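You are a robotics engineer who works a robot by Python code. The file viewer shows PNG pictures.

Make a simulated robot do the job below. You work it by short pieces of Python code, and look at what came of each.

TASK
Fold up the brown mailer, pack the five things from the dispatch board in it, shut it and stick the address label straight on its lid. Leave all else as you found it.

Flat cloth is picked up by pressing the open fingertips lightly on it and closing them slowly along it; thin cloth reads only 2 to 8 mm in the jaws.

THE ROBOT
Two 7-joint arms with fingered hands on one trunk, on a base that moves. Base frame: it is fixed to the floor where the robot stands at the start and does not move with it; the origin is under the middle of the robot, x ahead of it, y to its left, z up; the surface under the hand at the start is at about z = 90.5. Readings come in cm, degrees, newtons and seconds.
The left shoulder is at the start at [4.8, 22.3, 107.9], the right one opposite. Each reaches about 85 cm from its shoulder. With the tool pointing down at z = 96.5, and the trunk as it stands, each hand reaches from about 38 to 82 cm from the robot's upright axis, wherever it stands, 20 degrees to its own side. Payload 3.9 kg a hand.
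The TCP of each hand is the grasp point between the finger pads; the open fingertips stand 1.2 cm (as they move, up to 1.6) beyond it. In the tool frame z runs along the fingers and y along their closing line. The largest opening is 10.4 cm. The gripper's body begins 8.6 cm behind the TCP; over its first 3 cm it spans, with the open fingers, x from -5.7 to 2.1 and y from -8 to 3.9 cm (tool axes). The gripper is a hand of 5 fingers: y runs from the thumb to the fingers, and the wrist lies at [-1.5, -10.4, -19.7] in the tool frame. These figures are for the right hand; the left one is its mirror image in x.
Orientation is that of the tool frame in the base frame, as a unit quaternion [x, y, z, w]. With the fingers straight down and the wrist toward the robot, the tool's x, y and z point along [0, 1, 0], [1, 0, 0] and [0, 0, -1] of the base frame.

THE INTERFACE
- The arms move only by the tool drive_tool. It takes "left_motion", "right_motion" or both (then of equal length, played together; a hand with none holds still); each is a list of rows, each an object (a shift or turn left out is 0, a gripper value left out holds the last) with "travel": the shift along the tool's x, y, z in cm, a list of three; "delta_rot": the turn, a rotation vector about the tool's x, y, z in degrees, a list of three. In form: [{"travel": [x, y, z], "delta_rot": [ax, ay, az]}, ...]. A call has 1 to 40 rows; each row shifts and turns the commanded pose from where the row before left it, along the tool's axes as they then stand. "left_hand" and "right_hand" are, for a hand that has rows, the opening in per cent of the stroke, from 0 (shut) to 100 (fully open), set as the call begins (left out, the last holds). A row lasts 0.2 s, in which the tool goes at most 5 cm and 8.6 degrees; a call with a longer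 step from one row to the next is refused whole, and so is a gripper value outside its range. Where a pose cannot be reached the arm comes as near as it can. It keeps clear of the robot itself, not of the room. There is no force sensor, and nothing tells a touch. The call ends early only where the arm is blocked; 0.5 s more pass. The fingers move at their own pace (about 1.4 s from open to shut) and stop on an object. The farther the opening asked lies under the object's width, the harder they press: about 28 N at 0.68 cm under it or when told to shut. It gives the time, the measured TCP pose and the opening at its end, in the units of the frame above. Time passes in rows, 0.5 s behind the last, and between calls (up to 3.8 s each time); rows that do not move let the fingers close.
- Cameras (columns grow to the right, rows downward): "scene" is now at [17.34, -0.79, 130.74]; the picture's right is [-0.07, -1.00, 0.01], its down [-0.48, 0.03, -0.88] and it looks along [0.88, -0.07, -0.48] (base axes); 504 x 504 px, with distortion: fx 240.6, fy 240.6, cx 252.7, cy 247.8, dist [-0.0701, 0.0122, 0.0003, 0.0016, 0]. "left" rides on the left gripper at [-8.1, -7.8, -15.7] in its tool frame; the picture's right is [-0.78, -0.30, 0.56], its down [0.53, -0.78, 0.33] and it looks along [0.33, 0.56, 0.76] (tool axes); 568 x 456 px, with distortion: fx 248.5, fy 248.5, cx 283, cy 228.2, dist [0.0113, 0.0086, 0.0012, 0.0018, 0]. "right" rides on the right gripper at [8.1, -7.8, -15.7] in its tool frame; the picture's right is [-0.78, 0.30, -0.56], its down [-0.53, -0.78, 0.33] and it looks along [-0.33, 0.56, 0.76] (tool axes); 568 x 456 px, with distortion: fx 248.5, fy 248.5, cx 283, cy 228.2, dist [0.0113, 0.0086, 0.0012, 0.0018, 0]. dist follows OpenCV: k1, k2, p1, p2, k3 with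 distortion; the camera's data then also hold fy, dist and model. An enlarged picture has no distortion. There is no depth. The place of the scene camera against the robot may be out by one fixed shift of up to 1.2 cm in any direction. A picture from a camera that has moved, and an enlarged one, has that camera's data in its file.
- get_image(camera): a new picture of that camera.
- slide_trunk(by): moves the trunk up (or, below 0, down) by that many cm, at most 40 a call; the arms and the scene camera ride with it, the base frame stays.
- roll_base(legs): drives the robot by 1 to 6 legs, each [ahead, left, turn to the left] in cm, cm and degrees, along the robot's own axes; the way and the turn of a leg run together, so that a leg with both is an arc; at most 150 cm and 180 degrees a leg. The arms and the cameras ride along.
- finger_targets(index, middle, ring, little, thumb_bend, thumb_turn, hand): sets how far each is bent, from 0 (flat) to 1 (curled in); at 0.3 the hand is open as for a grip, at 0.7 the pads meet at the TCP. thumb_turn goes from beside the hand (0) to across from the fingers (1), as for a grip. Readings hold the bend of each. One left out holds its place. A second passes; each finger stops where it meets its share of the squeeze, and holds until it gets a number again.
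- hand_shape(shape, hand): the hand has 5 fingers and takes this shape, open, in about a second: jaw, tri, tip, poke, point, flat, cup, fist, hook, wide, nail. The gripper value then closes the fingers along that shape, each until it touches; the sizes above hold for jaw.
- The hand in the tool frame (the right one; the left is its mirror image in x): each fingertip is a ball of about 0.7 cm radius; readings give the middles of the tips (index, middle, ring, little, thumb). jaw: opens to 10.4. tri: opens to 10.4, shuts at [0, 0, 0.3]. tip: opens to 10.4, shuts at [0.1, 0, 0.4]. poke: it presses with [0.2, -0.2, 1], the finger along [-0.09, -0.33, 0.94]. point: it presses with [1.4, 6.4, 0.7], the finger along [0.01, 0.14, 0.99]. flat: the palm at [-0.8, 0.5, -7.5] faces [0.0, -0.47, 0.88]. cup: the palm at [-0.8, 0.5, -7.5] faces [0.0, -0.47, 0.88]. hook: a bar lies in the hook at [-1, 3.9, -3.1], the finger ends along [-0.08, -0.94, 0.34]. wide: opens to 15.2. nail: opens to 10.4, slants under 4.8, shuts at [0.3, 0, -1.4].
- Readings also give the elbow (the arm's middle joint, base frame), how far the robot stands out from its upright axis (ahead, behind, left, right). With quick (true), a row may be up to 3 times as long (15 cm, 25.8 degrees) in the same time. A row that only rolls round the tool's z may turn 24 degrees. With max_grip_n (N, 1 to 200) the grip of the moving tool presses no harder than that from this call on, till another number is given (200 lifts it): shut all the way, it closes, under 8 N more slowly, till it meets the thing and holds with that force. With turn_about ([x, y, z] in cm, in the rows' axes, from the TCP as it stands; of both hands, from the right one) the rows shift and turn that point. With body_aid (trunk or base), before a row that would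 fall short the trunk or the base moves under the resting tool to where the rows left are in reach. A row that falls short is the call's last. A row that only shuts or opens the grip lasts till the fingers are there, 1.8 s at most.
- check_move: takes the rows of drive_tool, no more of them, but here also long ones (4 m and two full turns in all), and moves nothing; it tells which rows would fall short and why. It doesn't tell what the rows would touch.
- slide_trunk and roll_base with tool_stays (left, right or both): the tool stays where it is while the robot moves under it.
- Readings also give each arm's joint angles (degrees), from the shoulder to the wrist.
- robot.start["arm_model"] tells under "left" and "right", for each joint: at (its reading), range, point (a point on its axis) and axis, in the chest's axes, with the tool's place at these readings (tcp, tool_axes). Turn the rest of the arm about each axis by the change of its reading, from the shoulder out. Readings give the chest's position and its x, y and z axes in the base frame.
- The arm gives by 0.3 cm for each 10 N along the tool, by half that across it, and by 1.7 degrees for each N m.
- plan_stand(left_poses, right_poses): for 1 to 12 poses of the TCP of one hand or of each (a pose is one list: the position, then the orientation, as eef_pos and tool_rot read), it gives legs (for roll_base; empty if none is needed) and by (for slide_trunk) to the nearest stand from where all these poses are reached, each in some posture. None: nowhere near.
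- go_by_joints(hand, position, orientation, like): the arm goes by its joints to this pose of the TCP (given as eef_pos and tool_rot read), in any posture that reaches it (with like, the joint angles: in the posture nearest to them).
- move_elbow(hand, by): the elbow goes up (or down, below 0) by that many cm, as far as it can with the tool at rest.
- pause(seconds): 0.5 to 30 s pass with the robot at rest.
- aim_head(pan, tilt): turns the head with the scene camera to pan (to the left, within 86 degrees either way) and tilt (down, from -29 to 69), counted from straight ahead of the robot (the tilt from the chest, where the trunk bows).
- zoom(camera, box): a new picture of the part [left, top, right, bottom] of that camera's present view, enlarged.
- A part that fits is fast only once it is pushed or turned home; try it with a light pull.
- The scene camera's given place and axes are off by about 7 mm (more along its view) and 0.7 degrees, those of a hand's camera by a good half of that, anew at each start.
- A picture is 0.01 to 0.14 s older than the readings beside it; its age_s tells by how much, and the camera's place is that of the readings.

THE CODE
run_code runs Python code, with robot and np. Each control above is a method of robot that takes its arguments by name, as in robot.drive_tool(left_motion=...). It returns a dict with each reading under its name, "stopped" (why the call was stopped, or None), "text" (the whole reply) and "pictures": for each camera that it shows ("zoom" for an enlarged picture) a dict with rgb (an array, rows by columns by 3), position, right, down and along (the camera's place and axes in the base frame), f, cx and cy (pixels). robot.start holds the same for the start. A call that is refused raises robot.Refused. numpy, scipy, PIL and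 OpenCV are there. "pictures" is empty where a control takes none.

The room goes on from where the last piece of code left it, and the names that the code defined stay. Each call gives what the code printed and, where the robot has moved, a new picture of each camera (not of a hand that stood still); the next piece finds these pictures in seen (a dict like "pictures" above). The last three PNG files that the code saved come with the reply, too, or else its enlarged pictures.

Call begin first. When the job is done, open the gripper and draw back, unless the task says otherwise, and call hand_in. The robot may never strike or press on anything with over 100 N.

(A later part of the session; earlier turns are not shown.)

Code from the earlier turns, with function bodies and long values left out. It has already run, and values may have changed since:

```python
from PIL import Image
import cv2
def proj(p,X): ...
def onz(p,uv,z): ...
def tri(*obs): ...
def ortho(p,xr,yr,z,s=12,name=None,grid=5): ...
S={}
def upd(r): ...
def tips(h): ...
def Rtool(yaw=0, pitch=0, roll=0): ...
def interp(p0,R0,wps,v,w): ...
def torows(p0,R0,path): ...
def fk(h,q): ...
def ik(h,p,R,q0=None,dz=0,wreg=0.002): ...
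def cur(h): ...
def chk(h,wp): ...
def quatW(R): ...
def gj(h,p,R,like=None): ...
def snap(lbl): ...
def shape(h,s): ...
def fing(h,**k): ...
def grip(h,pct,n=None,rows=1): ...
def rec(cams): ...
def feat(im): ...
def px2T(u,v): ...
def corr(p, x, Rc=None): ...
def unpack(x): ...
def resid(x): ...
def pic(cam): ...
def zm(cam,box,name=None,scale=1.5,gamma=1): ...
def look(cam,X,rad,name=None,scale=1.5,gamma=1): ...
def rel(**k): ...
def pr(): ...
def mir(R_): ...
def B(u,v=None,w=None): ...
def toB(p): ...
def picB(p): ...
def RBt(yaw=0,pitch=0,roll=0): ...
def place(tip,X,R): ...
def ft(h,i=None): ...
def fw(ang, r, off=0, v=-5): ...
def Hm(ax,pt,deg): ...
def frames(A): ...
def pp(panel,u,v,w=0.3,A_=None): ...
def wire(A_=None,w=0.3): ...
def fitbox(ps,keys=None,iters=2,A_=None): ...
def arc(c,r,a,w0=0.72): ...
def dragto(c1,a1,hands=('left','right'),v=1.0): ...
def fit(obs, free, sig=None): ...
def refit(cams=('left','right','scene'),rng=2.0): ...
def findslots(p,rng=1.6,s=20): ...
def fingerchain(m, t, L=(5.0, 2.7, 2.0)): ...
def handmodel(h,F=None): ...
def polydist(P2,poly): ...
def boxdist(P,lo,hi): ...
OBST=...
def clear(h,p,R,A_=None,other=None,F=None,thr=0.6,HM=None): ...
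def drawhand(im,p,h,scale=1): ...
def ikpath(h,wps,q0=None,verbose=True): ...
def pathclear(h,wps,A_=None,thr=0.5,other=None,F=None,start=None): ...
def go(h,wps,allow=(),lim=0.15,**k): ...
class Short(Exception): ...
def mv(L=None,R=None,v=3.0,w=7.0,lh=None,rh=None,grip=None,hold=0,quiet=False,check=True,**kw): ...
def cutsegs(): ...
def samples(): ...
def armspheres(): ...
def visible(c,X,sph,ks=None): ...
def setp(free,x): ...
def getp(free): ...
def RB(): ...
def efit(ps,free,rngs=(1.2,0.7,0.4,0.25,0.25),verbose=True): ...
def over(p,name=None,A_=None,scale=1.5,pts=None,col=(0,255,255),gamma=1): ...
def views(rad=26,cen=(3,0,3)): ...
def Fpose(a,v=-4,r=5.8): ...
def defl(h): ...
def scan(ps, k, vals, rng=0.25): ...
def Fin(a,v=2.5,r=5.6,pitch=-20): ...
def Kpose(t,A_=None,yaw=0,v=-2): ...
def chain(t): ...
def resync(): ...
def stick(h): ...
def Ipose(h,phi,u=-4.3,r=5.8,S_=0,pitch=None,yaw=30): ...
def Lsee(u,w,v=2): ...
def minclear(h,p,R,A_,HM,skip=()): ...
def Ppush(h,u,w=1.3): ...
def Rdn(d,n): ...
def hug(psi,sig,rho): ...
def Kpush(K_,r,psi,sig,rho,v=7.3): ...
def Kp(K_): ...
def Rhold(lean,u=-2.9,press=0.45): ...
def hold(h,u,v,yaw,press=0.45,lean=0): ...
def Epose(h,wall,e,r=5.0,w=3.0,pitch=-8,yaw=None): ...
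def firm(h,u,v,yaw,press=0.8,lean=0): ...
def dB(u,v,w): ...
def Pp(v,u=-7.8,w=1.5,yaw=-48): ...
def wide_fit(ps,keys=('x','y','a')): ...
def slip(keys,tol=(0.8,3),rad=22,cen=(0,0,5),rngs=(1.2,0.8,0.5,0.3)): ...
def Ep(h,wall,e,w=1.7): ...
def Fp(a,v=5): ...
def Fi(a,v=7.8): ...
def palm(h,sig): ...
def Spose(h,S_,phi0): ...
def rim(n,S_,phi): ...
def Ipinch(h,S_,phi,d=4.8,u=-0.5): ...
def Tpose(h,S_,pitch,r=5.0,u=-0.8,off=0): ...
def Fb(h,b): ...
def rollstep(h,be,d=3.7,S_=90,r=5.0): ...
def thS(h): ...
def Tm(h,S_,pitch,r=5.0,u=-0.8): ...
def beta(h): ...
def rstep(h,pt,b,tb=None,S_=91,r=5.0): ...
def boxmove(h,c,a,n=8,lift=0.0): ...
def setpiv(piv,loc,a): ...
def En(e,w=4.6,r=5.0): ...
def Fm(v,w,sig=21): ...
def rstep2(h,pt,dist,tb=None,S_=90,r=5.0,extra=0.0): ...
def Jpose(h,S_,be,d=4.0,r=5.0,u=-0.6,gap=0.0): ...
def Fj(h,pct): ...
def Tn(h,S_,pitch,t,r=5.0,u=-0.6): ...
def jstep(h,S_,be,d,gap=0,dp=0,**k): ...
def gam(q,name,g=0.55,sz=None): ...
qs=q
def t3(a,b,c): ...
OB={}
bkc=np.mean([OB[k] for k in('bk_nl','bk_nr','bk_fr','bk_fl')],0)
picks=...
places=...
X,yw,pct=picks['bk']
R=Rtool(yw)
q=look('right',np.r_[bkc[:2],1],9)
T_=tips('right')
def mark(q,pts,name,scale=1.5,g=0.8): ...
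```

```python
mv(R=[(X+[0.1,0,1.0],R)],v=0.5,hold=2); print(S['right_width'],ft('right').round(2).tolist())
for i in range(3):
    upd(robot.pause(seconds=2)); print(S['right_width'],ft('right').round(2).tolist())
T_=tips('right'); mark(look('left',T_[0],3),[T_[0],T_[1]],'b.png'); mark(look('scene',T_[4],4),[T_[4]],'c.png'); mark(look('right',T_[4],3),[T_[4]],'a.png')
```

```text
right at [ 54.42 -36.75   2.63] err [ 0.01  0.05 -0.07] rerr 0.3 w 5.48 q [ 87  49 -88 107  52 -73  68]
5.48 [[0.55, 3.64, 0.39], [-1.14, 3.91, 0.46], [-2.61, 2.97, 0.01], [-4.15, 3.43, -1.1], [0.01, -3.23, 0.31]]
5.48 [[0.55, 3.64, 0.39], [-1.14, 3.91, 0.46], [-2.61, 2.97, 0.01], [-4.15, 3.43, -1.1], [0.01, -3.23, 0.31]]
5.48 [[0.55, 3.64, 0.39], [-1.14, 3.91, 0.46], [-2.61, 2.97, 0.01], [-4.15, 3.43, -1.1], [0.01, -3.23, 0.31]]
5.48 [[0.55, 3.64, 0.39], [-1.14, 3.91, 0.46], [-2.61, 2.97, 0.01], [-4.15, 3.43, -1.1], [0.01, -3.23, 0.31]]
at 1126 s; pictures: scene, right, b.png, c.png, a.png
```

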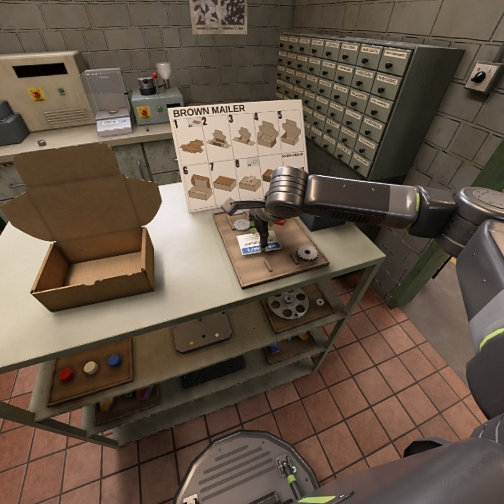

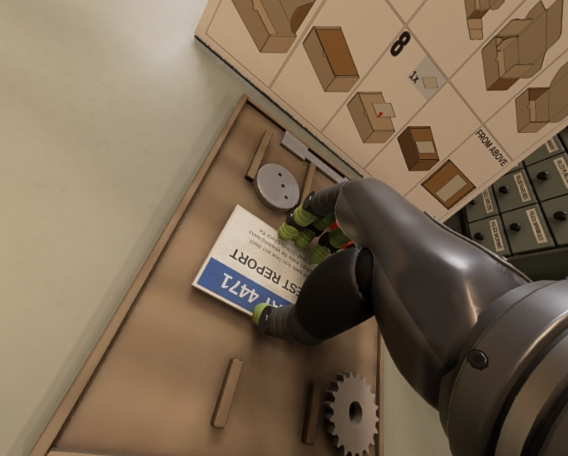

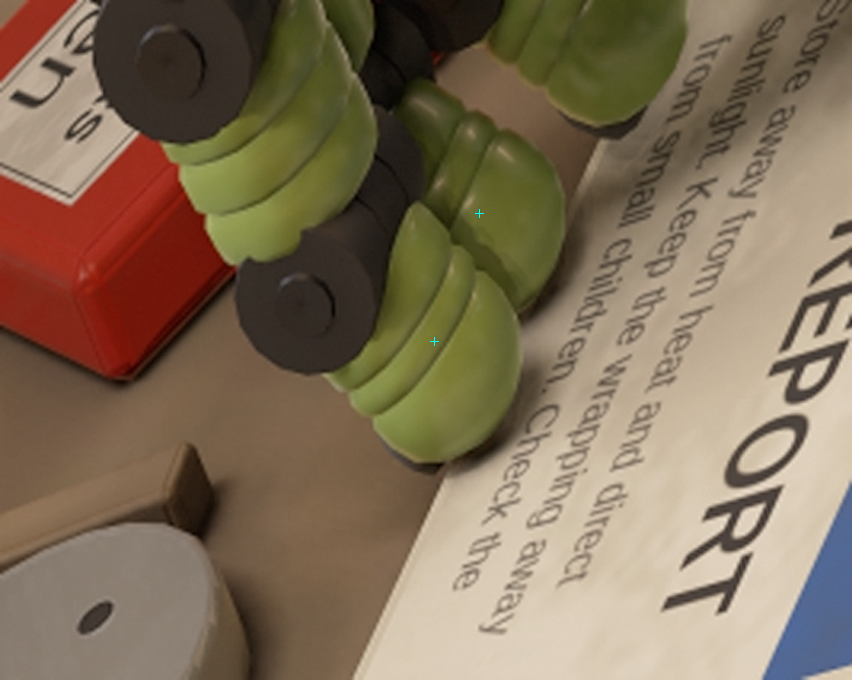

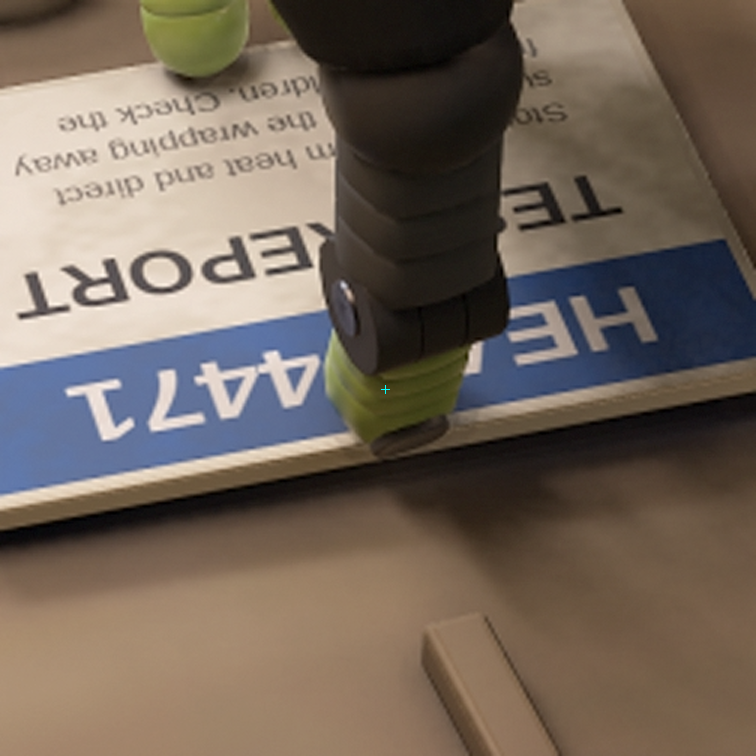

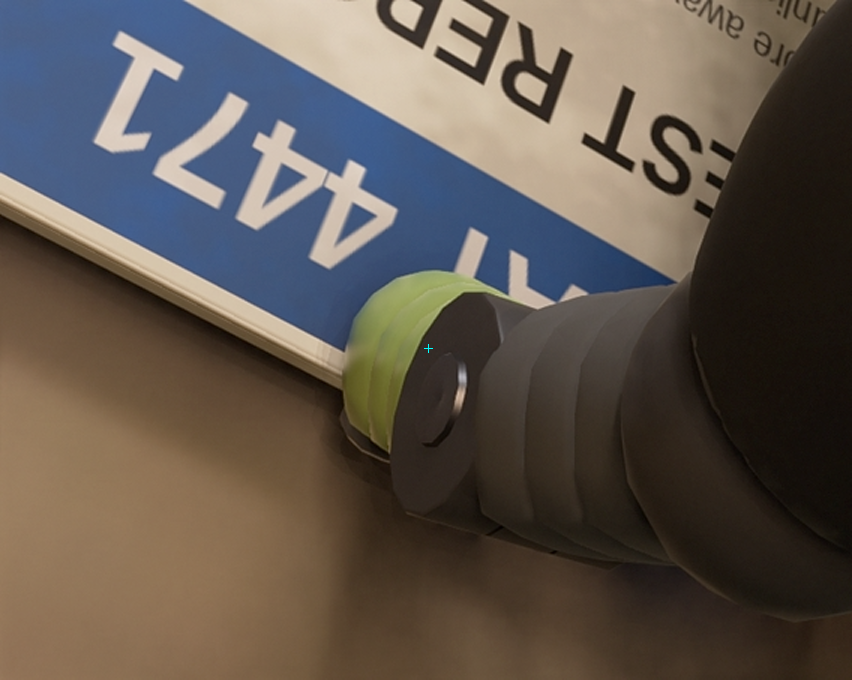

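```python
Pb=(B(1.0,2.4,1.75),RBt(90)); print(clear('right',*Pb,F=Fj('right',81),thr=1.0,other=False))
Pb=(B(0.6,2.4,1.75),RBt(90)); print(clear('right',*Pb,F=Fj('right',81),thr=1.0,other=False))
W=[(X+[0,0,3],R),(np.array([54.5,-20,4.5]),Rtool(45)),(np.array([55,-18.5,10.2]),Rtool(70)),(Pb[0]+[0,0,8.5],Pb[1])]
ikpath('right',W+[Pb])
go('right',W,v=1.2,w=3.5,allow=('table','tray')); print(S['right_width'])
ps=views(); over(ps[2],'a.png'); over(ps[0],'b.png')
```

```text
{'BASE:t0': 0.3, 'BASE:t1': 0.3, 'BASE:t2': 0.7, 'BASE:t4': 0.4, 'K:f3': 0.8, 'K:t3': 0.9, 'LID:f3': 0.8, 'IL:f1': 0.8, 'IL:t1': 1.0, 'table:t0': 0.6, 'table:t1': 0.6, 'table:t4': 0.7}
{'BASE:t0': 0.3, 'BASE:t1': 0.3, 'BASE:t2': 0.7, 'BASE:t4': 0.4, 'IL:f1': 0.8, 'IL:t1': 1.0, 'table:t0': 0.6, 'table:t1': 0.6, 'table:t4': 0.7}
right ik worst 0.17 qmin [ 85. -22. -89.  16.  54. -74. -57.] qmax [ 97.  49. -72. 106. 117. -59.  67.]
right at [57.11  3.56 10.52] err [0.1  0.08 0.2 ] rerr 0.3 w 5.48 q [ 96 -20 -77  19 107 -71 -50]
5.48
at 1137 s; pictures: scene, right, a.png, b.png
```

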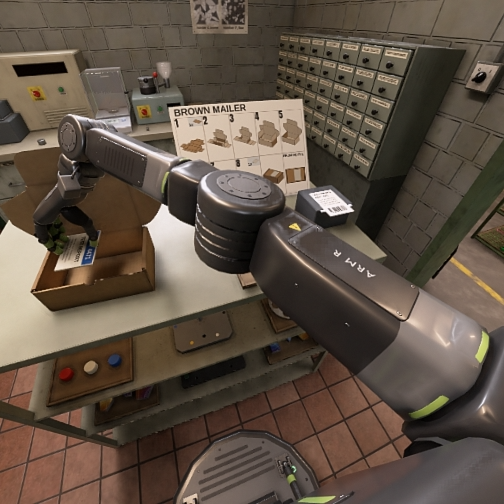

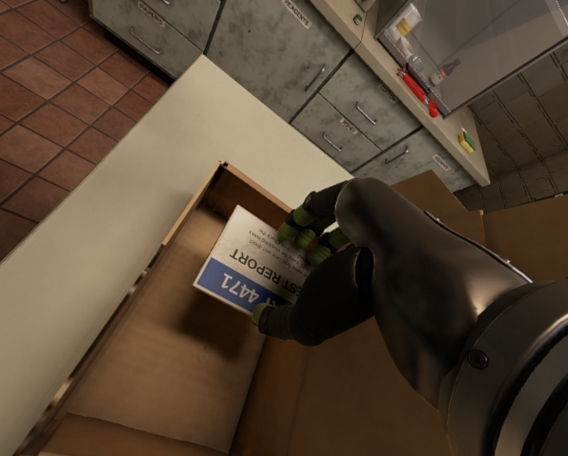

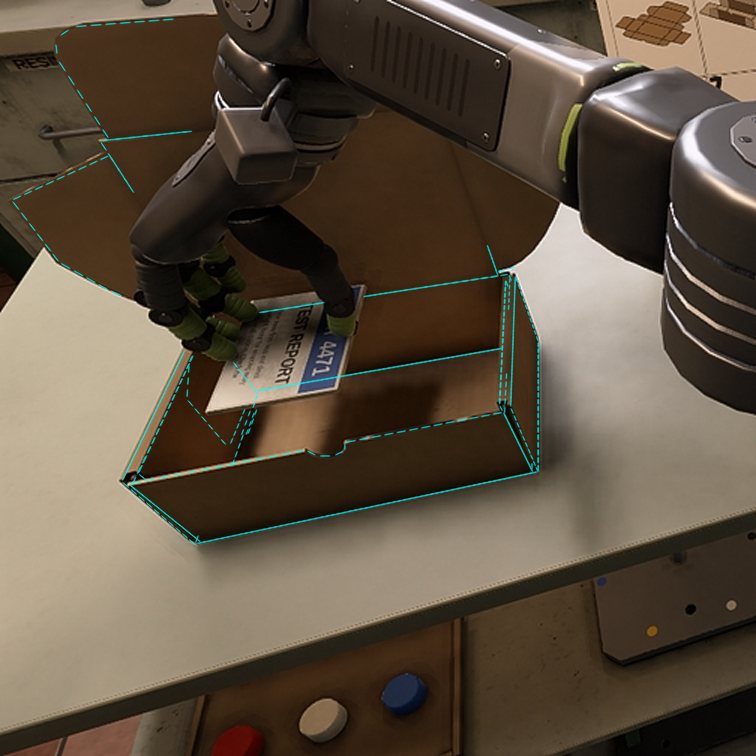

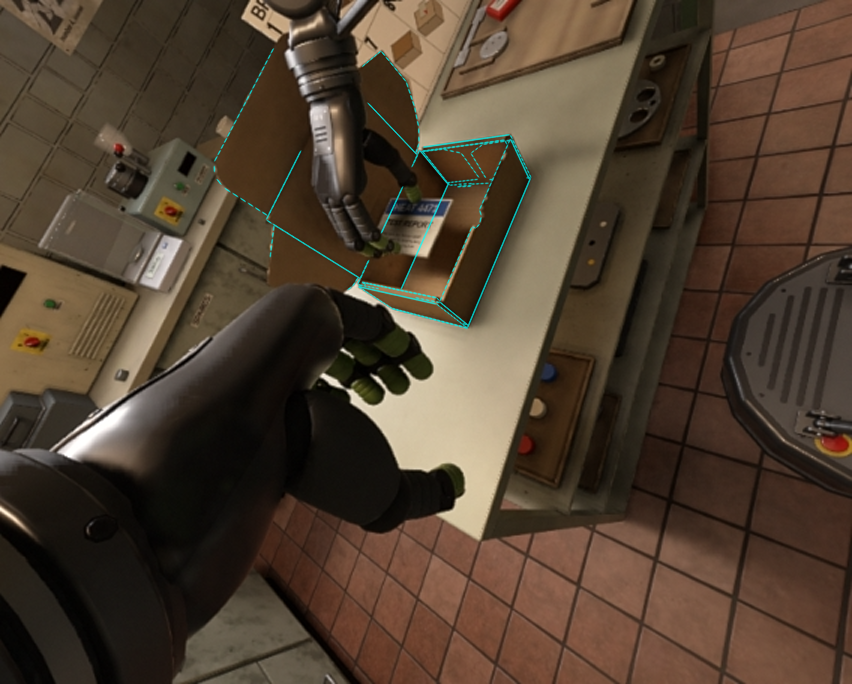

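```python
mv(R=[(Pb[0]+[0,0,3],Pb[1]),(Pb[0]+[0,0,0.0],Pb[1])],v=1.0,hold=2); print(S['right_width'],toB(tips('right')).round(1))
grip('right',78,200,rows=2); upd(robot.pause(seconds=0.5))
mv(R=[(Pb[0]+[0,0,10],Pb[1]),(B(-2,-10,14),RBt(80))],v=2)
ps=views(); efit(ps,['x','y','a'],rngs=(0.8,0.5,0.3)); mark(ps[2],[],'a.png')
```

```text
right at [56.89  3.52  1.95] err [-0.13  0.04  0.13] rerr 0.3 w 5.48 q [ 86 -19 -78  23 102 -65 -51]
5.48 [[-0.1  6.1  1.5]
 [ 1.6  6.3  1.4]
 [ 3.1  5.4  1.9]
 [ 4.6  5.8  3. ]
 [ 0.4 -0.8  1.6]]
right at [53.48 -8.77 14.08] err [-0.08 -0.07  0.01] rerr 0.2 w 8.16 q [ 99  14 -84  72 105 -63 -19]
fit {'x': 56.26, 'y': 1.13, 'a': -3.8} med res 0.05 n {}
at 1145 s; pictures: scene, right, a.png
```

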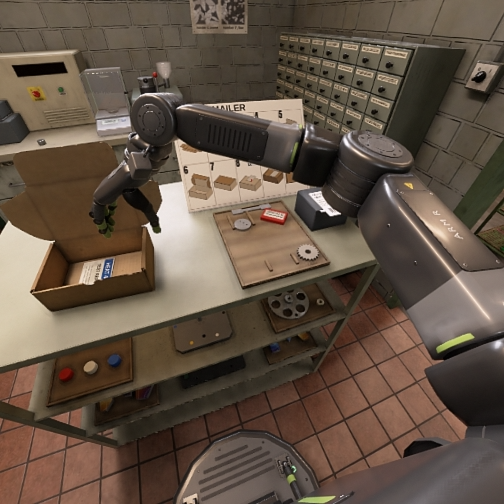

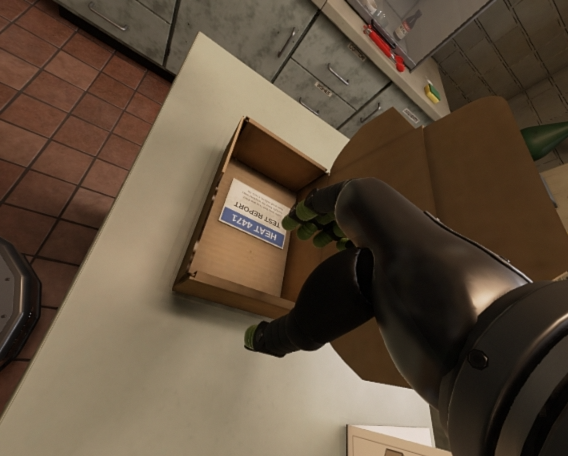

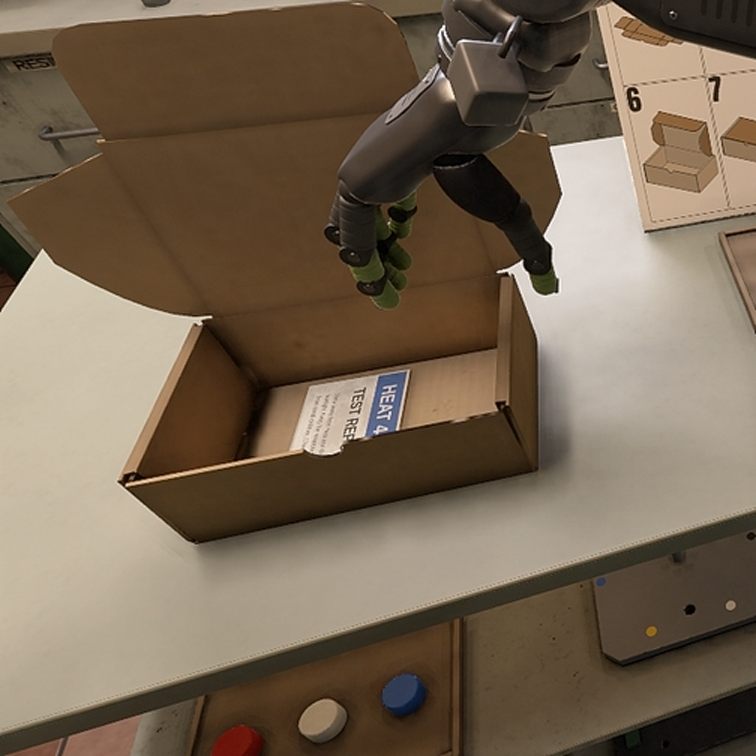

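```python
for k,v in {'d_tfl':((768,185),None,(388,140)),'d_bfl':((744,330),None,(467,272)),'d_bnl':((864,473),(636,803),(672,178))}.items(): print(k,t3(*v))
rbc=np.mean([OB[k] for k in('rb_nl','rb_nr','rb_fr','rb_fl')],0); print(rbc)
ortho(qs,(50,76),(-66,-38),0.07,s=25,name='a.png',grid=2)
```

```text
d_tfl (array([ 65.81, -53.28,   7.17]), [0.16, 0.16])
d_bfl (array([ 65.66, -53.23,   0.17]), [0.04, 0.04])
d_bnl (array([ 55.29, -53.29,   0.01]), [0.18, 0.02, 0.21])
[ 63.56 -45.16   1.85]
at 1145 s; pictures: a.png
```

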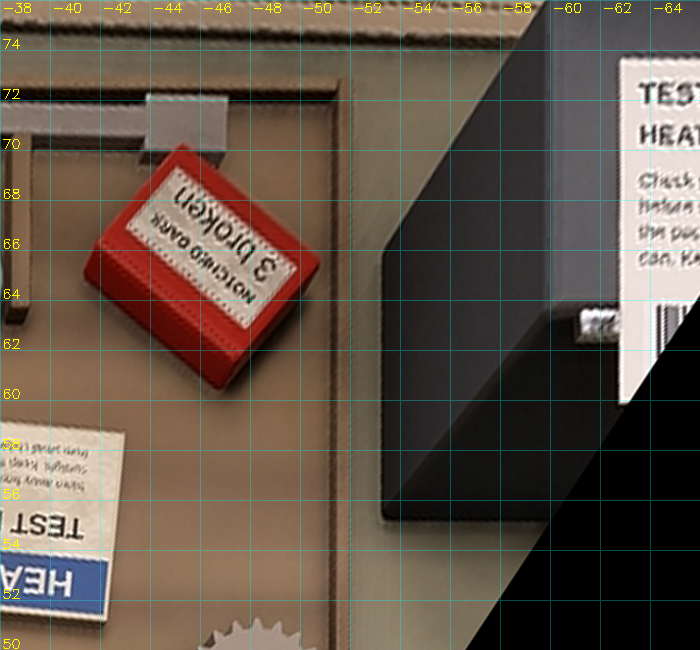

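```python
OBST['disp']=([53,-66.5,0],[66,-53.1,7.4])
def pickdown(X,yw,pct,z=1.9,h='right'):
    R=Rtool(yw); X=np.r_[X[:2],z]
    grip(h,pct,200); go(h,[(X+[0,0,12],R),(X+[0,0,2.0],R)],v=3,hold=2)
    T_=tips(h); print(T_.round(2)); mark(look(h,X-[0,0,0.5],7),list(T_),'a.png'); mark(look('left' if h=='right' else 'right',X-[0,0,0.5],7),list(T_),'b.png'); return X,R
p,R=cur('left'); mv(L=[(np.array([38,14,24.]),Rtool(-70,10))],quiet=True)
R=Rtool(-40); X,R=pickdown(rbc+R[:,0]*0.4,-40,58); print(clear('right',X,R,thr=2))
```

```text
right at [ 63.64 -44.91   3.96] err [-0.18 -0.06  0.06] rerr 0.2 w 6.07 q [ 102   37 -109   78   62  -74   88]
[[ 66.78 -46.83   3.49]
 [ 65.72 -48.22   3.56]
 [ 64.68 -49.34   4.01]
 [ 63.99 -50.72   5.26]
 [ 60.75 -42.46   3.61]]
{'table:t0': 0.6, 'table:t1': 0.7, 'table:t2': 1.1, 'table:t4': 0.7, 'tray:f0': 1.9, 'tray:f1': 1.7, 'tray:t0': 0.1, 'tray:t1': 0.1, 'tray:t2': 0.6, 'tray:t3': 1.9, 'tray:t4': 0.2, 'tray:th': 1.9, 'disp:f2': 1.9, 'disp:f3': 1.6, 'disp:t3': 1.6}
at 1154 s; pictures: scene, right, left, a.png, b.png
```

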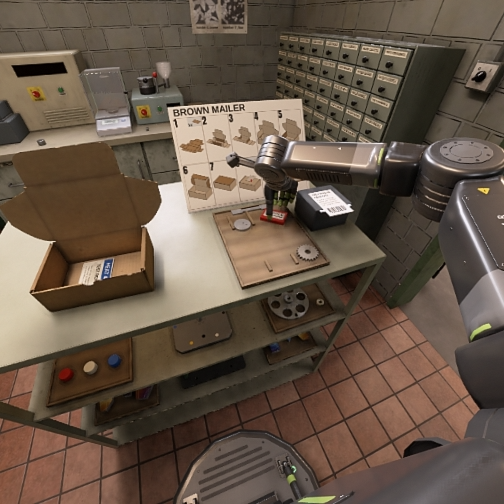

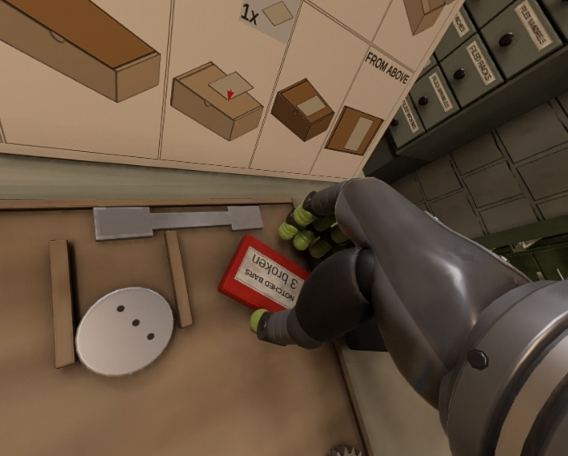

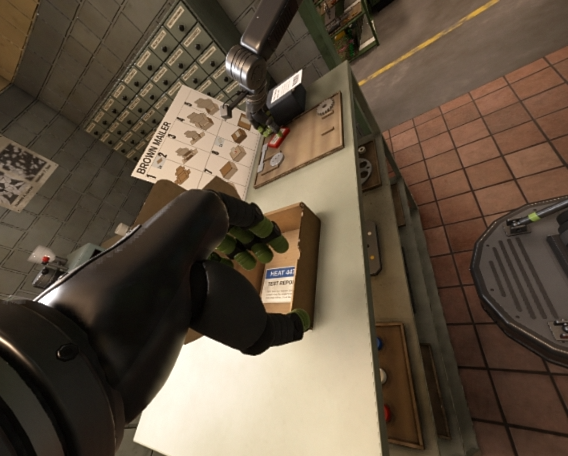

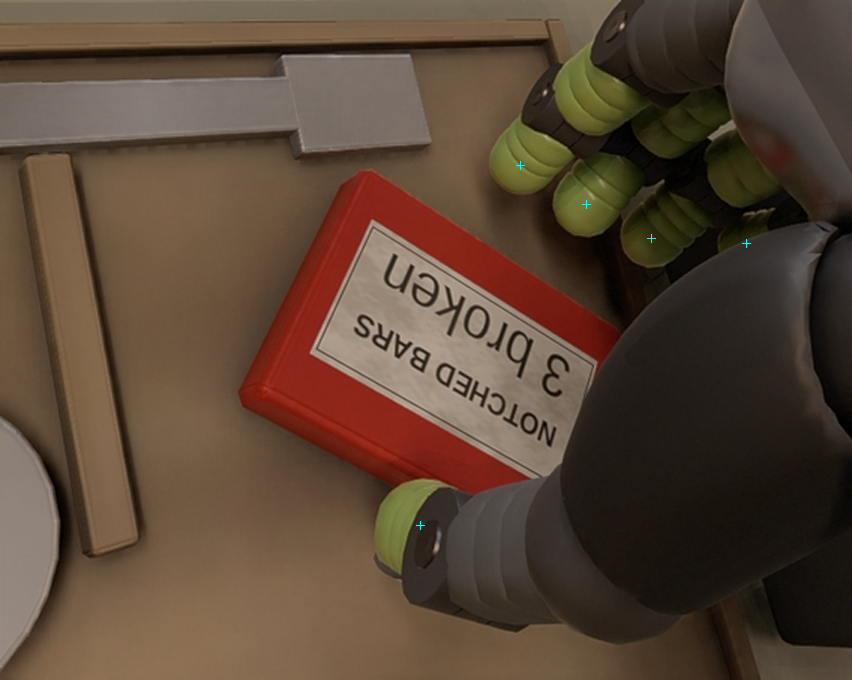

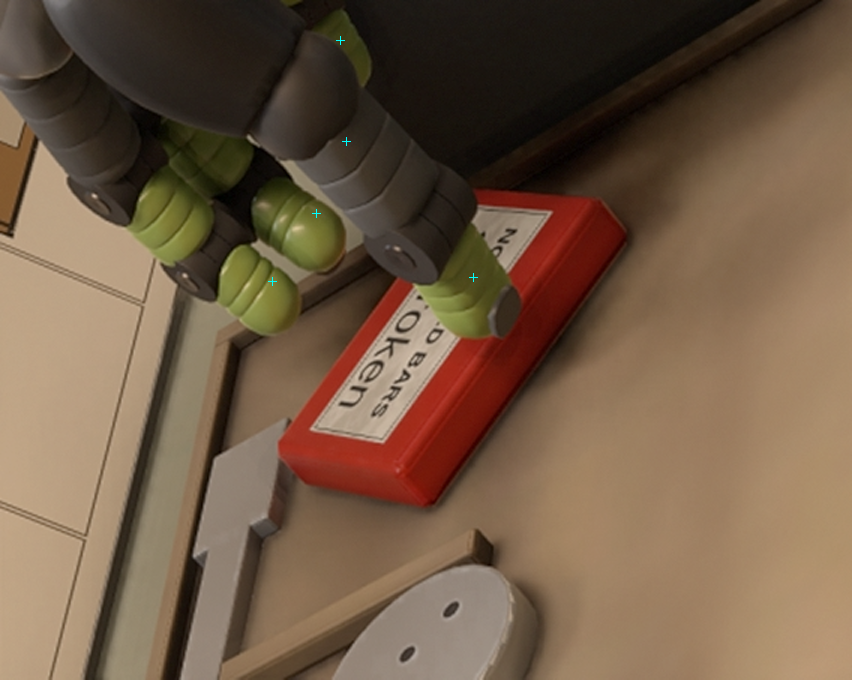

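```python
def griplift(X,R,n,h='right',lift=2.5):
    k='R' if h=='right' else 'L'
    mv(**{k:[(X+[0,0,-0.15],R)]},v=0.7,hold=2); print(tips(h).round(2).tolist())
    grip(h,0,n,rows=2); upd(robot.pause(seconds=0.5)); print(S[h+'_width'],ft(h).round(2).tolist())
    mv(**{k:[(X+[0,0,lift],R)]},v=0.5,hold=3); print(S[h+'_width'],ft(h).round(2).tolist())
    mark(look(h,X+[0,0,lift-0.7],7),[],'a.png'); mark(look('left' if h=='right' else 'right',X+[0,0,lift-0.7],7),[],'b.png')
griplift(X,R,12)
```

```text
right at [ 63.68 -44.82   1.93] err [-0.14  0.04  0.18] rerr 0.3 w 6.06 q [ 100   36 -110   77   61  -72   89]
[[66.82, -46.74, 1.46], [65.76, -48.12, 1.53], [64.71, -49.24, 1.97], [64.03, -50.63, 3.23], [60.79, -42.36, 1.58]]
4.74 [[0.62, 2.91, 0.38], [-0.99, 3.04, 0.4], [-2.71, 2.83, -0.09], [-4.26, 2.28, -1.18], [-0.05, -3.47, 0.24]]
right at [ 63.75 -44.89   4.45] err [-0.07 -0.04  0.05] rerr 0.2 w 4.45 q [ 102   37 -108   78   62  -74   87]
4.45 [[0.62, 2.91, 0.38], [-1.09, 2.94, 0.4], [-2.79, 2.8, -0.02], [-4.3, 2.41, -1.24], [0.18, -3.23, 0.28]]
at 1158 s; pictures: scene, right, a.png, b.png
```

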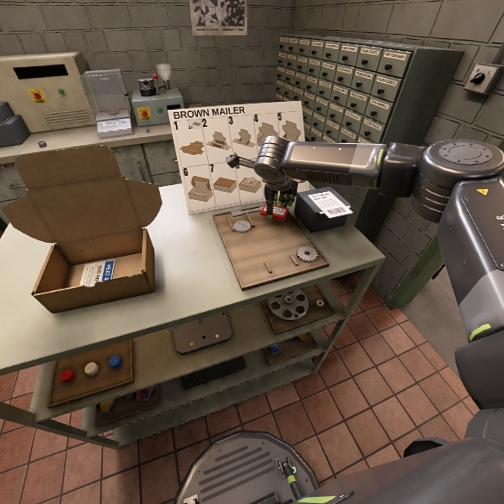

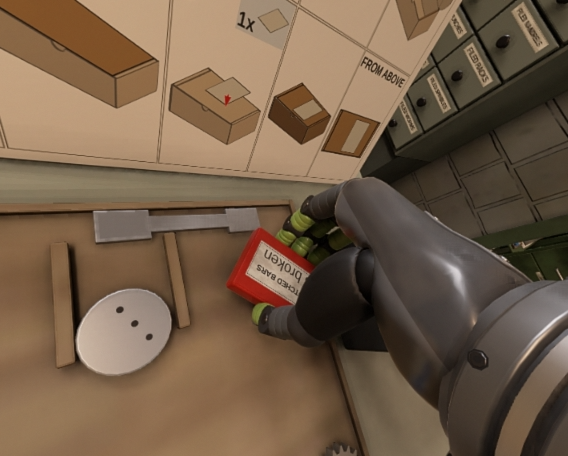

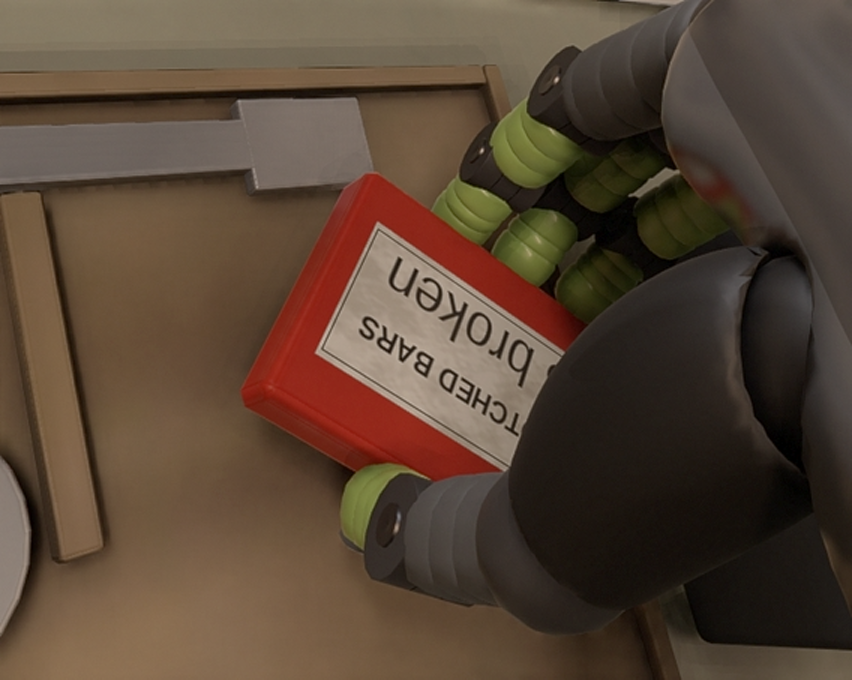

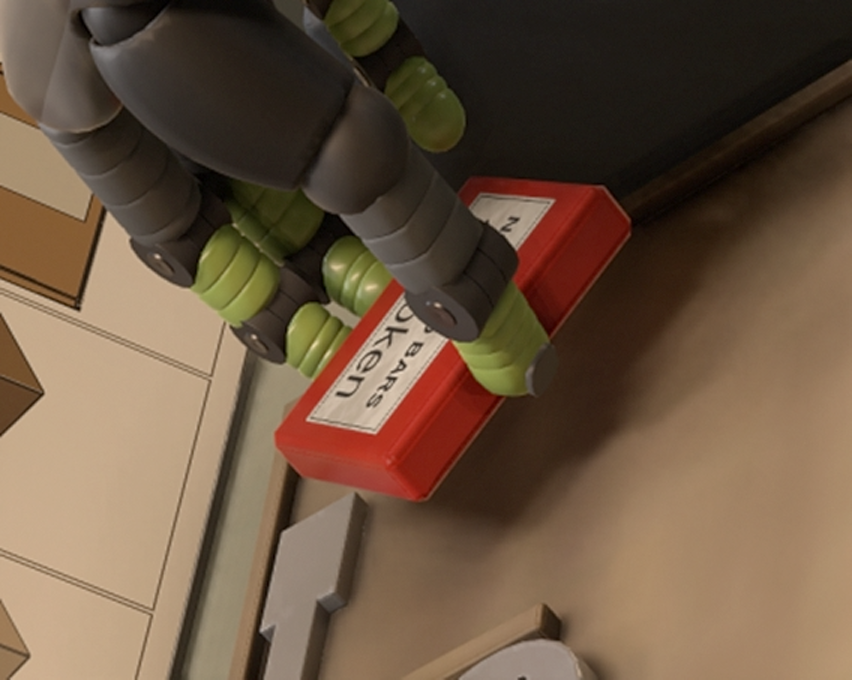

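```python
def carry(Pb,pct,mid=None,check=True):
    p,R=cur('right')
    W=[(np.r_[p[:2],6.5],R),(np.array([55,-30,8]),Rtool(25)),(np.array([55,-19,10.5]),Rtool(65)),(np.r_[Pb[0][:2],10.7],Pb[1])]
    print(clear('right',*Pb,F=Fj('right',pct),thr=0.8,other=False))
    go('right',W,v=1.6,w=4.5,allow=('table','tray')); print(S['right_width'])
def setdown(Pb,pct):
    mv(R=[(Pb[0]+[0,0,2],Pb[1])],v=1.5,quiet=True); mv(R=[Pb],v=0.5,hold=2); print(S['right_width'],toB(tips('right')).round(1).tolist())
    grip('right',pct,200,rows=2); upd(robot.pause(seconds=0.5))
    mv(R=[(np.r_[Pb[0][:2],12],Pb[1]),(B(-2,-11,14),RBt(80))],v=2)
    ps=views(); efit(ps,['x','y','a'],rngs=(0.8,0.5,0.3)); mark(ps[2],[],'a.png'); mark(look('left',B(0,0,2),11),[],'b.png',g=0.7)
Pb=(B(0.3,-4.7,1.7),RBt(90)); carry(Pb,55); setdown(Pb,55)
```

```text
{'BASE:t0': 0.3, 'BASE:t1': 0.2, 'BASE:t2': 0.7, 'BASE:t4': 0.3, 'FR:t4': 0.3, 'FR:th': 0.3, 'KR:t4': -0.0, 'KR:th': -0.0, 'SR:t4': 0.3, 'SR:th': 0.3, 'RR:th': -0.1, 'IR:t4': -0.4, 'IR:th': -0.4, 'table:t0': 0.6, 'table:t1': 0.5, 'table:t4': 0.6}
right at [56.15 -3.62 10.65] err [-0.1  -0.04 -0.05] rerr 0.4 w 4.38 q [ 96   0 -87  50 114 -65 -41]
4.38
right at [56.33 -3.45  1.86] err [0.08 0.13 0.09] rerr 0.5 w 4.38 q [ 88   0 -89  49 110 -59 -44]
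4.38 [[-0.2, -1.7, 1.4], [1.5, -1.6, 1.4], [3.1, -1.8, 1.7], [4.7, -2.2, 3.0], [0.2, -7.8, 1.5]]
right at [53.65 -9.71 14.17] err [ 0.11 -0.    0.1 ] rerr 0.1 w 5.83 q [101  15 -88  73 109 -61 -21]
fit {'x': 56.25, 'y': 1.15, 'a': -3.6} med res 0.05 n {}
at 1173 s; pictures: scene, right, a.png, b.png
```

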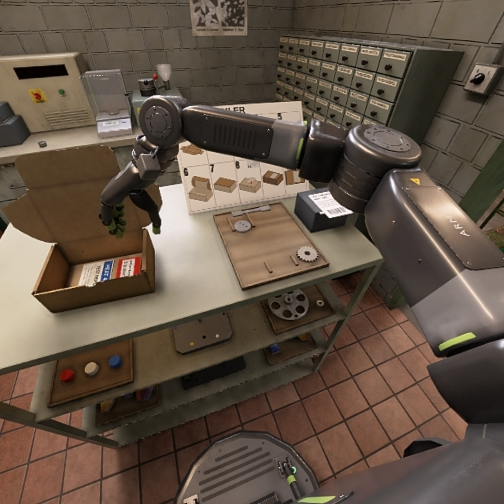

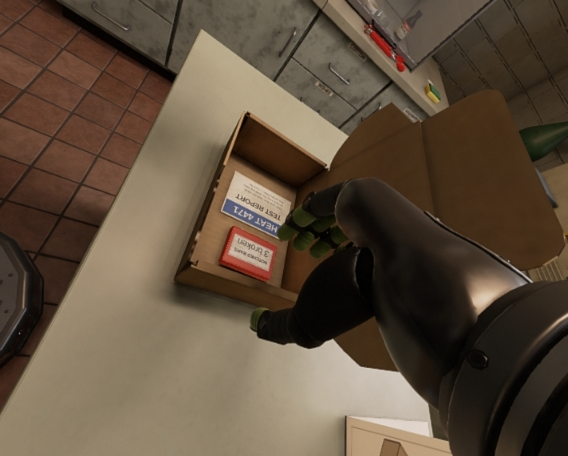

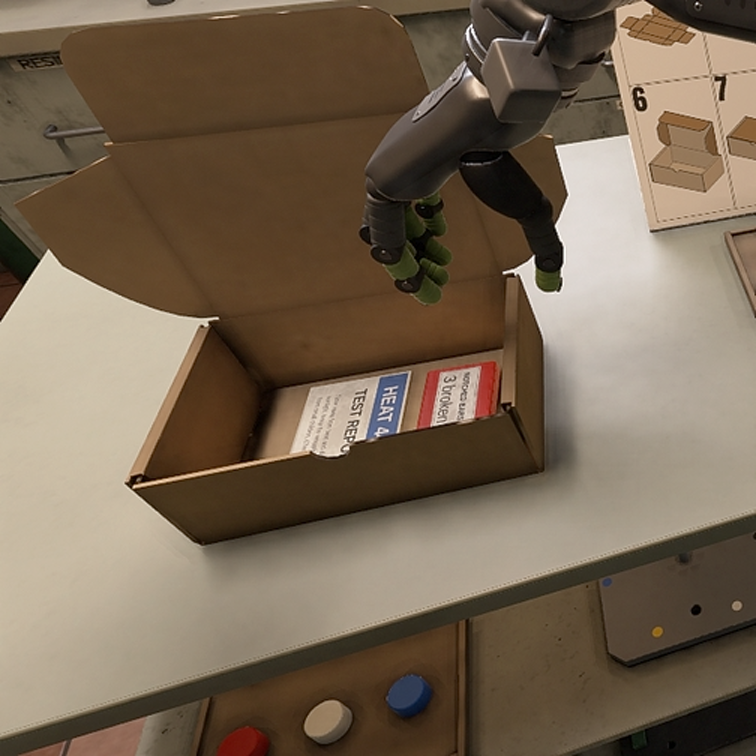

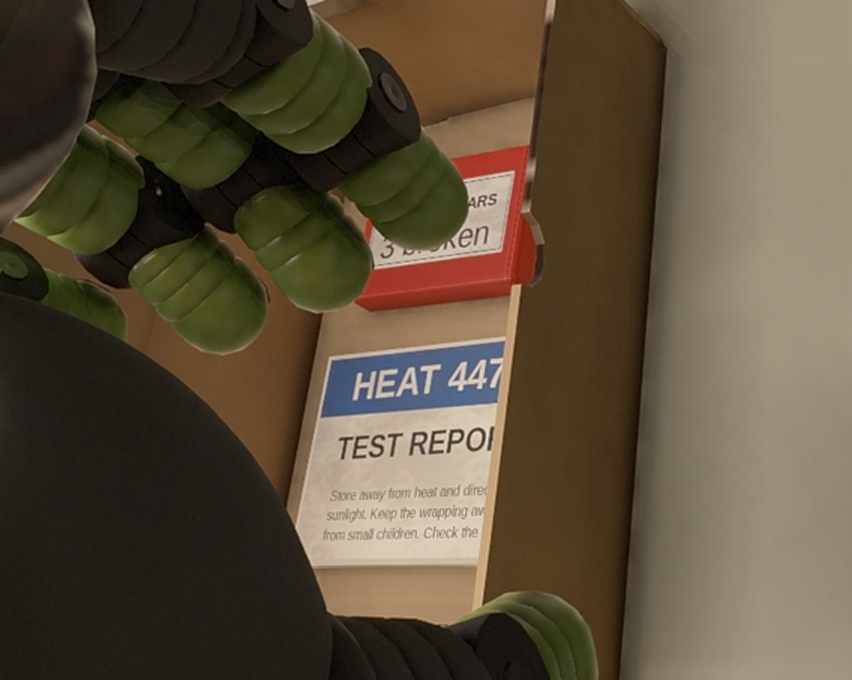

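```python
p,R=cur('right'); go('right',[(np.array([52,-28,14.]),Rtool(30))],v=3)
shape('right','tri'); upd(robot.pause(seconds=1)); 
X,R=pickdown(np.array([47.65,-46.95]),0,68,z=2.3); print(ft('right'))
```

```text
right at [ 51.96 -28.25  14.07] err [-0.04 -0.25  0.07] rerr 0.3 w 5.83 q [ 114   44 -102  105   85  -56   35]
right at [ 47.59 -46.77   4.38] err [-0.06  0.18  0.08] rerr 0.1 w 7.0 q [ 112   71 -116  118   61  -57   58]
[[ 51.77 -45.96   4.05]
 [ 51.81 -47.62   3.91]
 [ 46.91 -49.31   9.88]
 [ 46.76 -50.37  10.58]
 [ 43.22 -46.8    4.11]]
[[ 0.82  4.18  0.33]
 [-0.84  4.22  0.47]
 [-2.54 -0.67 -5.5 ]
 [-3.6  -0.82 -6.2 ]
 [-0.04 -4.37  0.27]]
at 1182 s; pictures: scene, right, a.png, b.png
```

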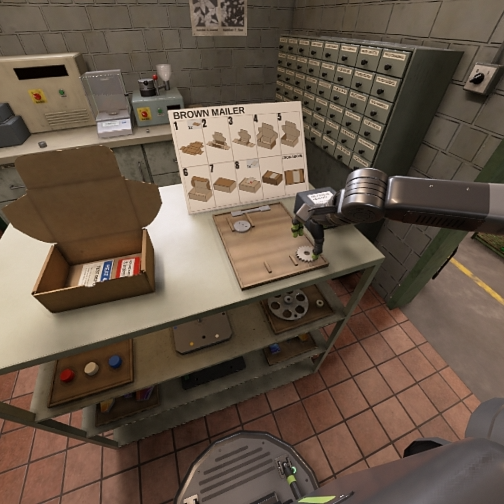

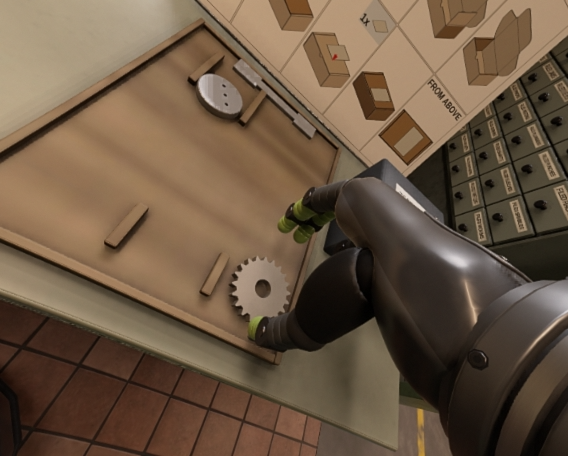

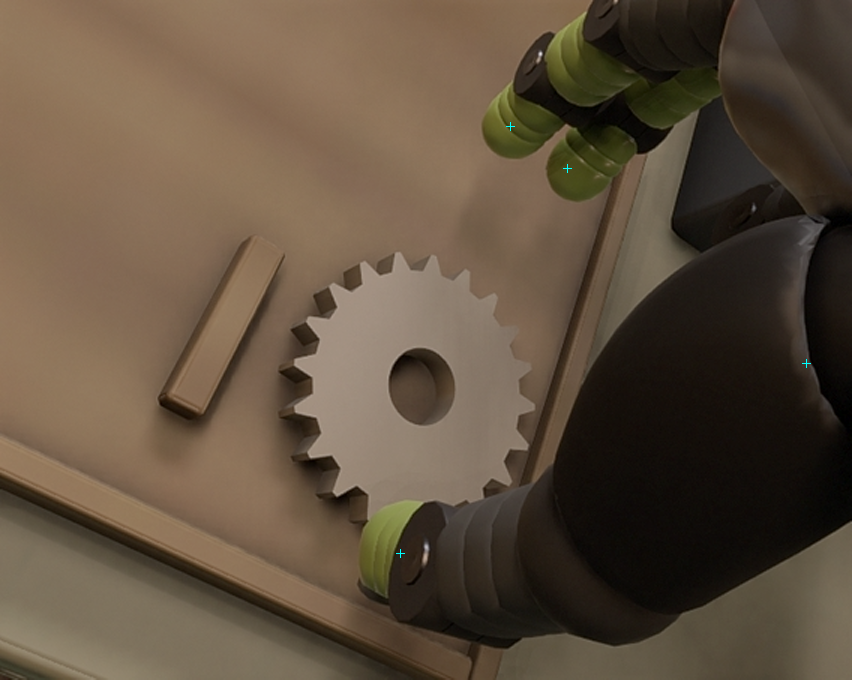

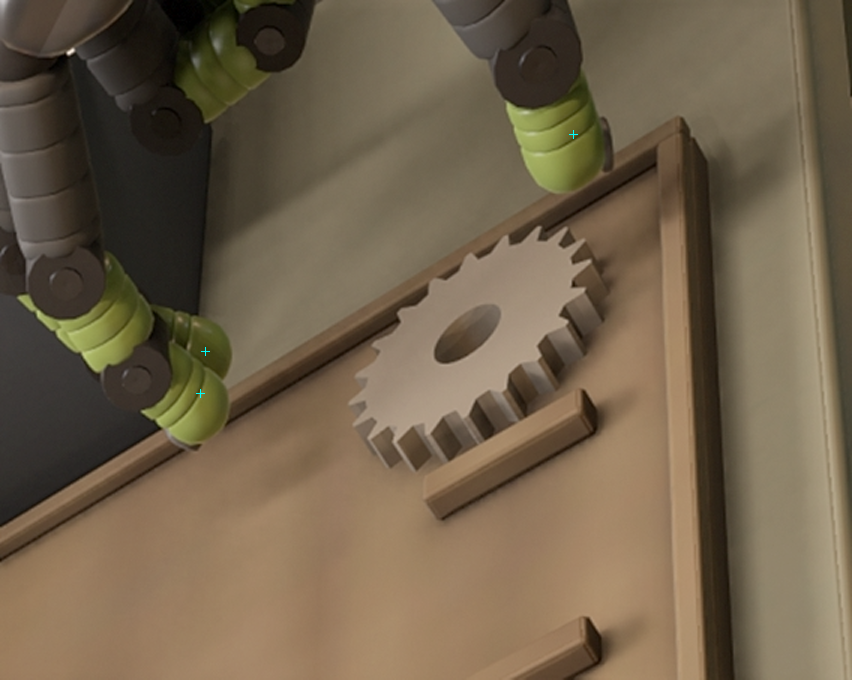

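```python
q1=look('right',X-[0,0,0.5],7); q2=look('left',X-[0,0,0.5],7)
c_,e=tri((q1,(np.array([422,386])+.5)/1.5-.5),(q2,(np.array([467,333])+.5)/1.5-.5)); print(c_,e, onz(q1,(np.array([422,386])+.5)/1.5-.5,1.55))
X=np.array([c_[0]+0.7,c_[1],2.3])
mv(R=[(X+[0,0,1.5],R),(X,R)],v=0.6,hold=2); print(tips('right').round(2).tolist())
mv(R=[(X+[1.0,0,-0.1],R),(X+[1.4,0,-0.4],R)],v=0.3,hold=1); print(tips('right').round(2).tolist())
q1=look('right',X-[0,0,0.5],7); mark(q1,list(tips('right')),'a.png'); mark(look('left',X-[0,0,0.5],7),[],'b.png')
```

```text
[ 47.01 -47.36   1.36] [0.05, 0.05] [ 46.89 -47.27   1.55]
right at [ 47.75 -47.29   2.22] err [ 0.04  0.07 -0.08] rerr 0.1 w 7.0 q [ 109   71 -116  118   58  -54   58]
[[51.93, -46.48, 1.89], [51.97, -48.14, 1.75], [47.08, -49.83, 7.72], [46.92, -50.89, 8.42], [43.38, -47.32, 1.95]]
right at [ 49.03 -47.44   2.07] err [-0.08 -0.09  0.17] rerr 0.1 w 6.96 q [ 108   69 -116  115   59  -53   58]
[[53.21, -46.63, 1.74], [53.25, -48.29, 1.6], [48.35, -49.98, 7.57], [48.2, -51.04, 8.27], [44.68, -47.42, 1.78]]
at 1185 s; pictures: scene, right, a.png, b.png
```

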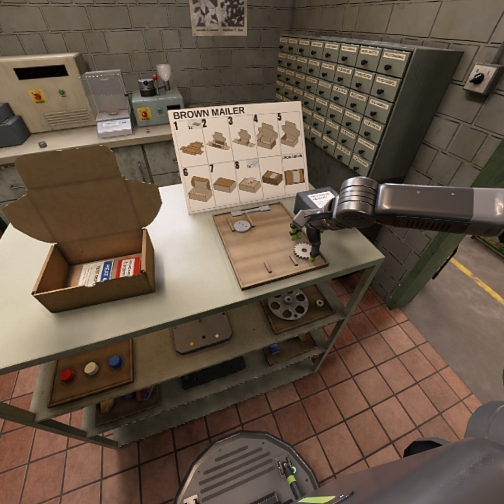

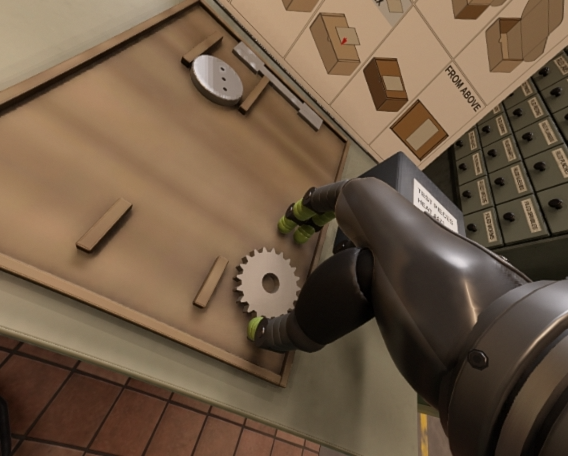

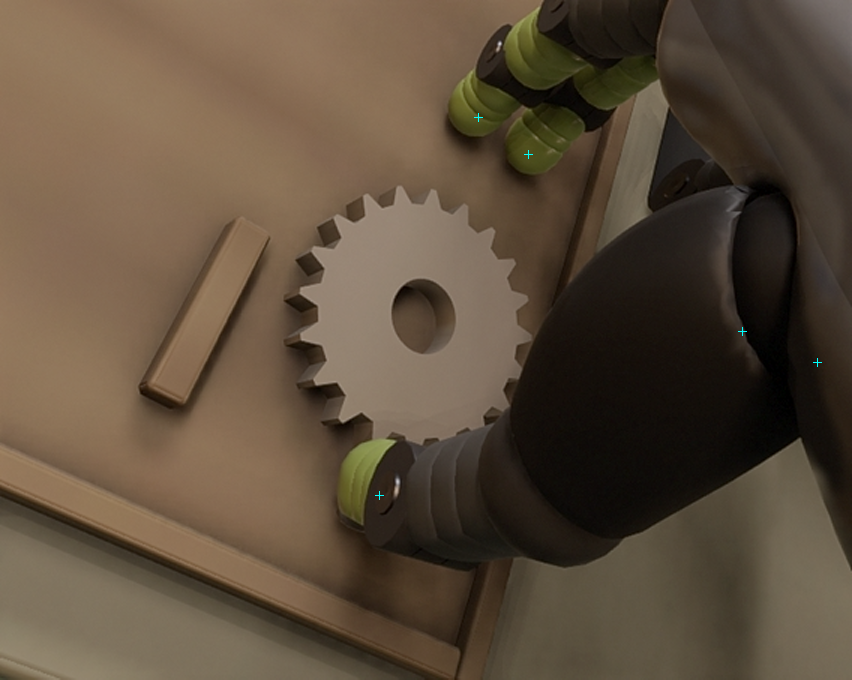

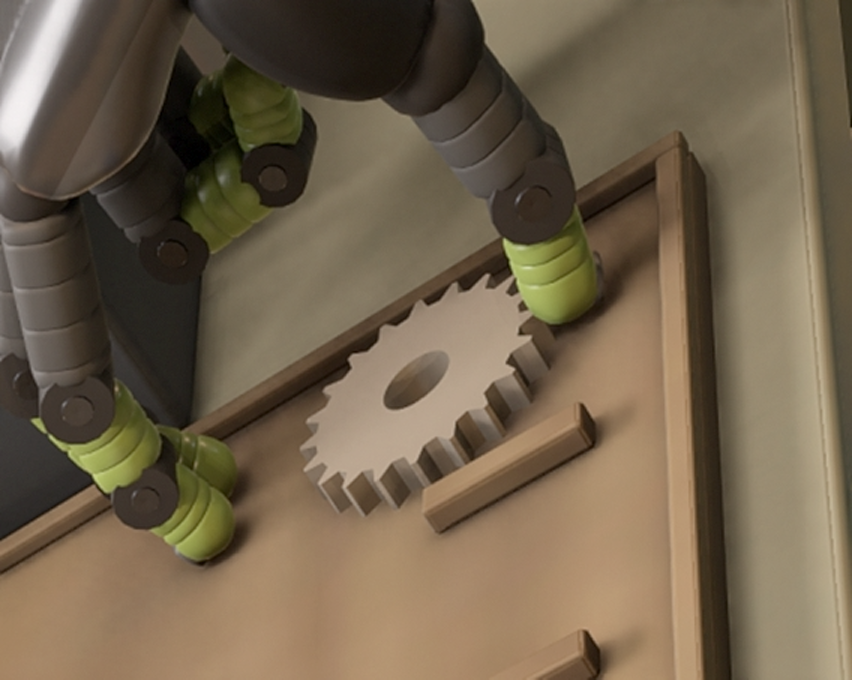

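```python
c2=onz(q1,(np.array([423,316])+.5)/1.5-.5,1.42); print(c2)
X=np.array([c2[0],c2[1],1.8]); R=Rtool(0,1.0)
mv(R=[(X+[0,0,0.4],R)],v=0.5,quiet=True); griplift(X,R,14,lift=1.5)
```

```text
[ 48.33 -47.2    1.42]
right at [ 48.22 -47.03   2.04] err [-0.11  0.17  0.39] rerr 0.2 w 6.96 q [ 108   70 -116  117   56  -53   60]
[[52.41, -46.21, 1.79], [52.49, -47.9, 1.71], [47.45, -49.59, 7.52], [47.29, -50.66, 8.21], [43.93, -47.02, 1.69]]
4.51 [[0.84, 2.71, 0.39], [-0.8, 2.59, 0.43], [-2.6, -0.7, -6.05], [-3.64, -0.74, -6.68], [0.01, -3.53, 0.3]]
right at [ 48.17 -47.17   3.32] err [-0.17  0.03  0.02] rerr 0.2 w 0.54 q [ 109   71 -115  118   58  -55   58]
0.54 [[0.97, 0.99, 0.38], [-0.89, 0.79, 0.35], [-2.53, -0.74, -5.5], [-3.6, -0.83, -6.22], [-0.03, -1.12, 0.31]]
at 1191 s; pictures: scene, right, a.png, b.png
```

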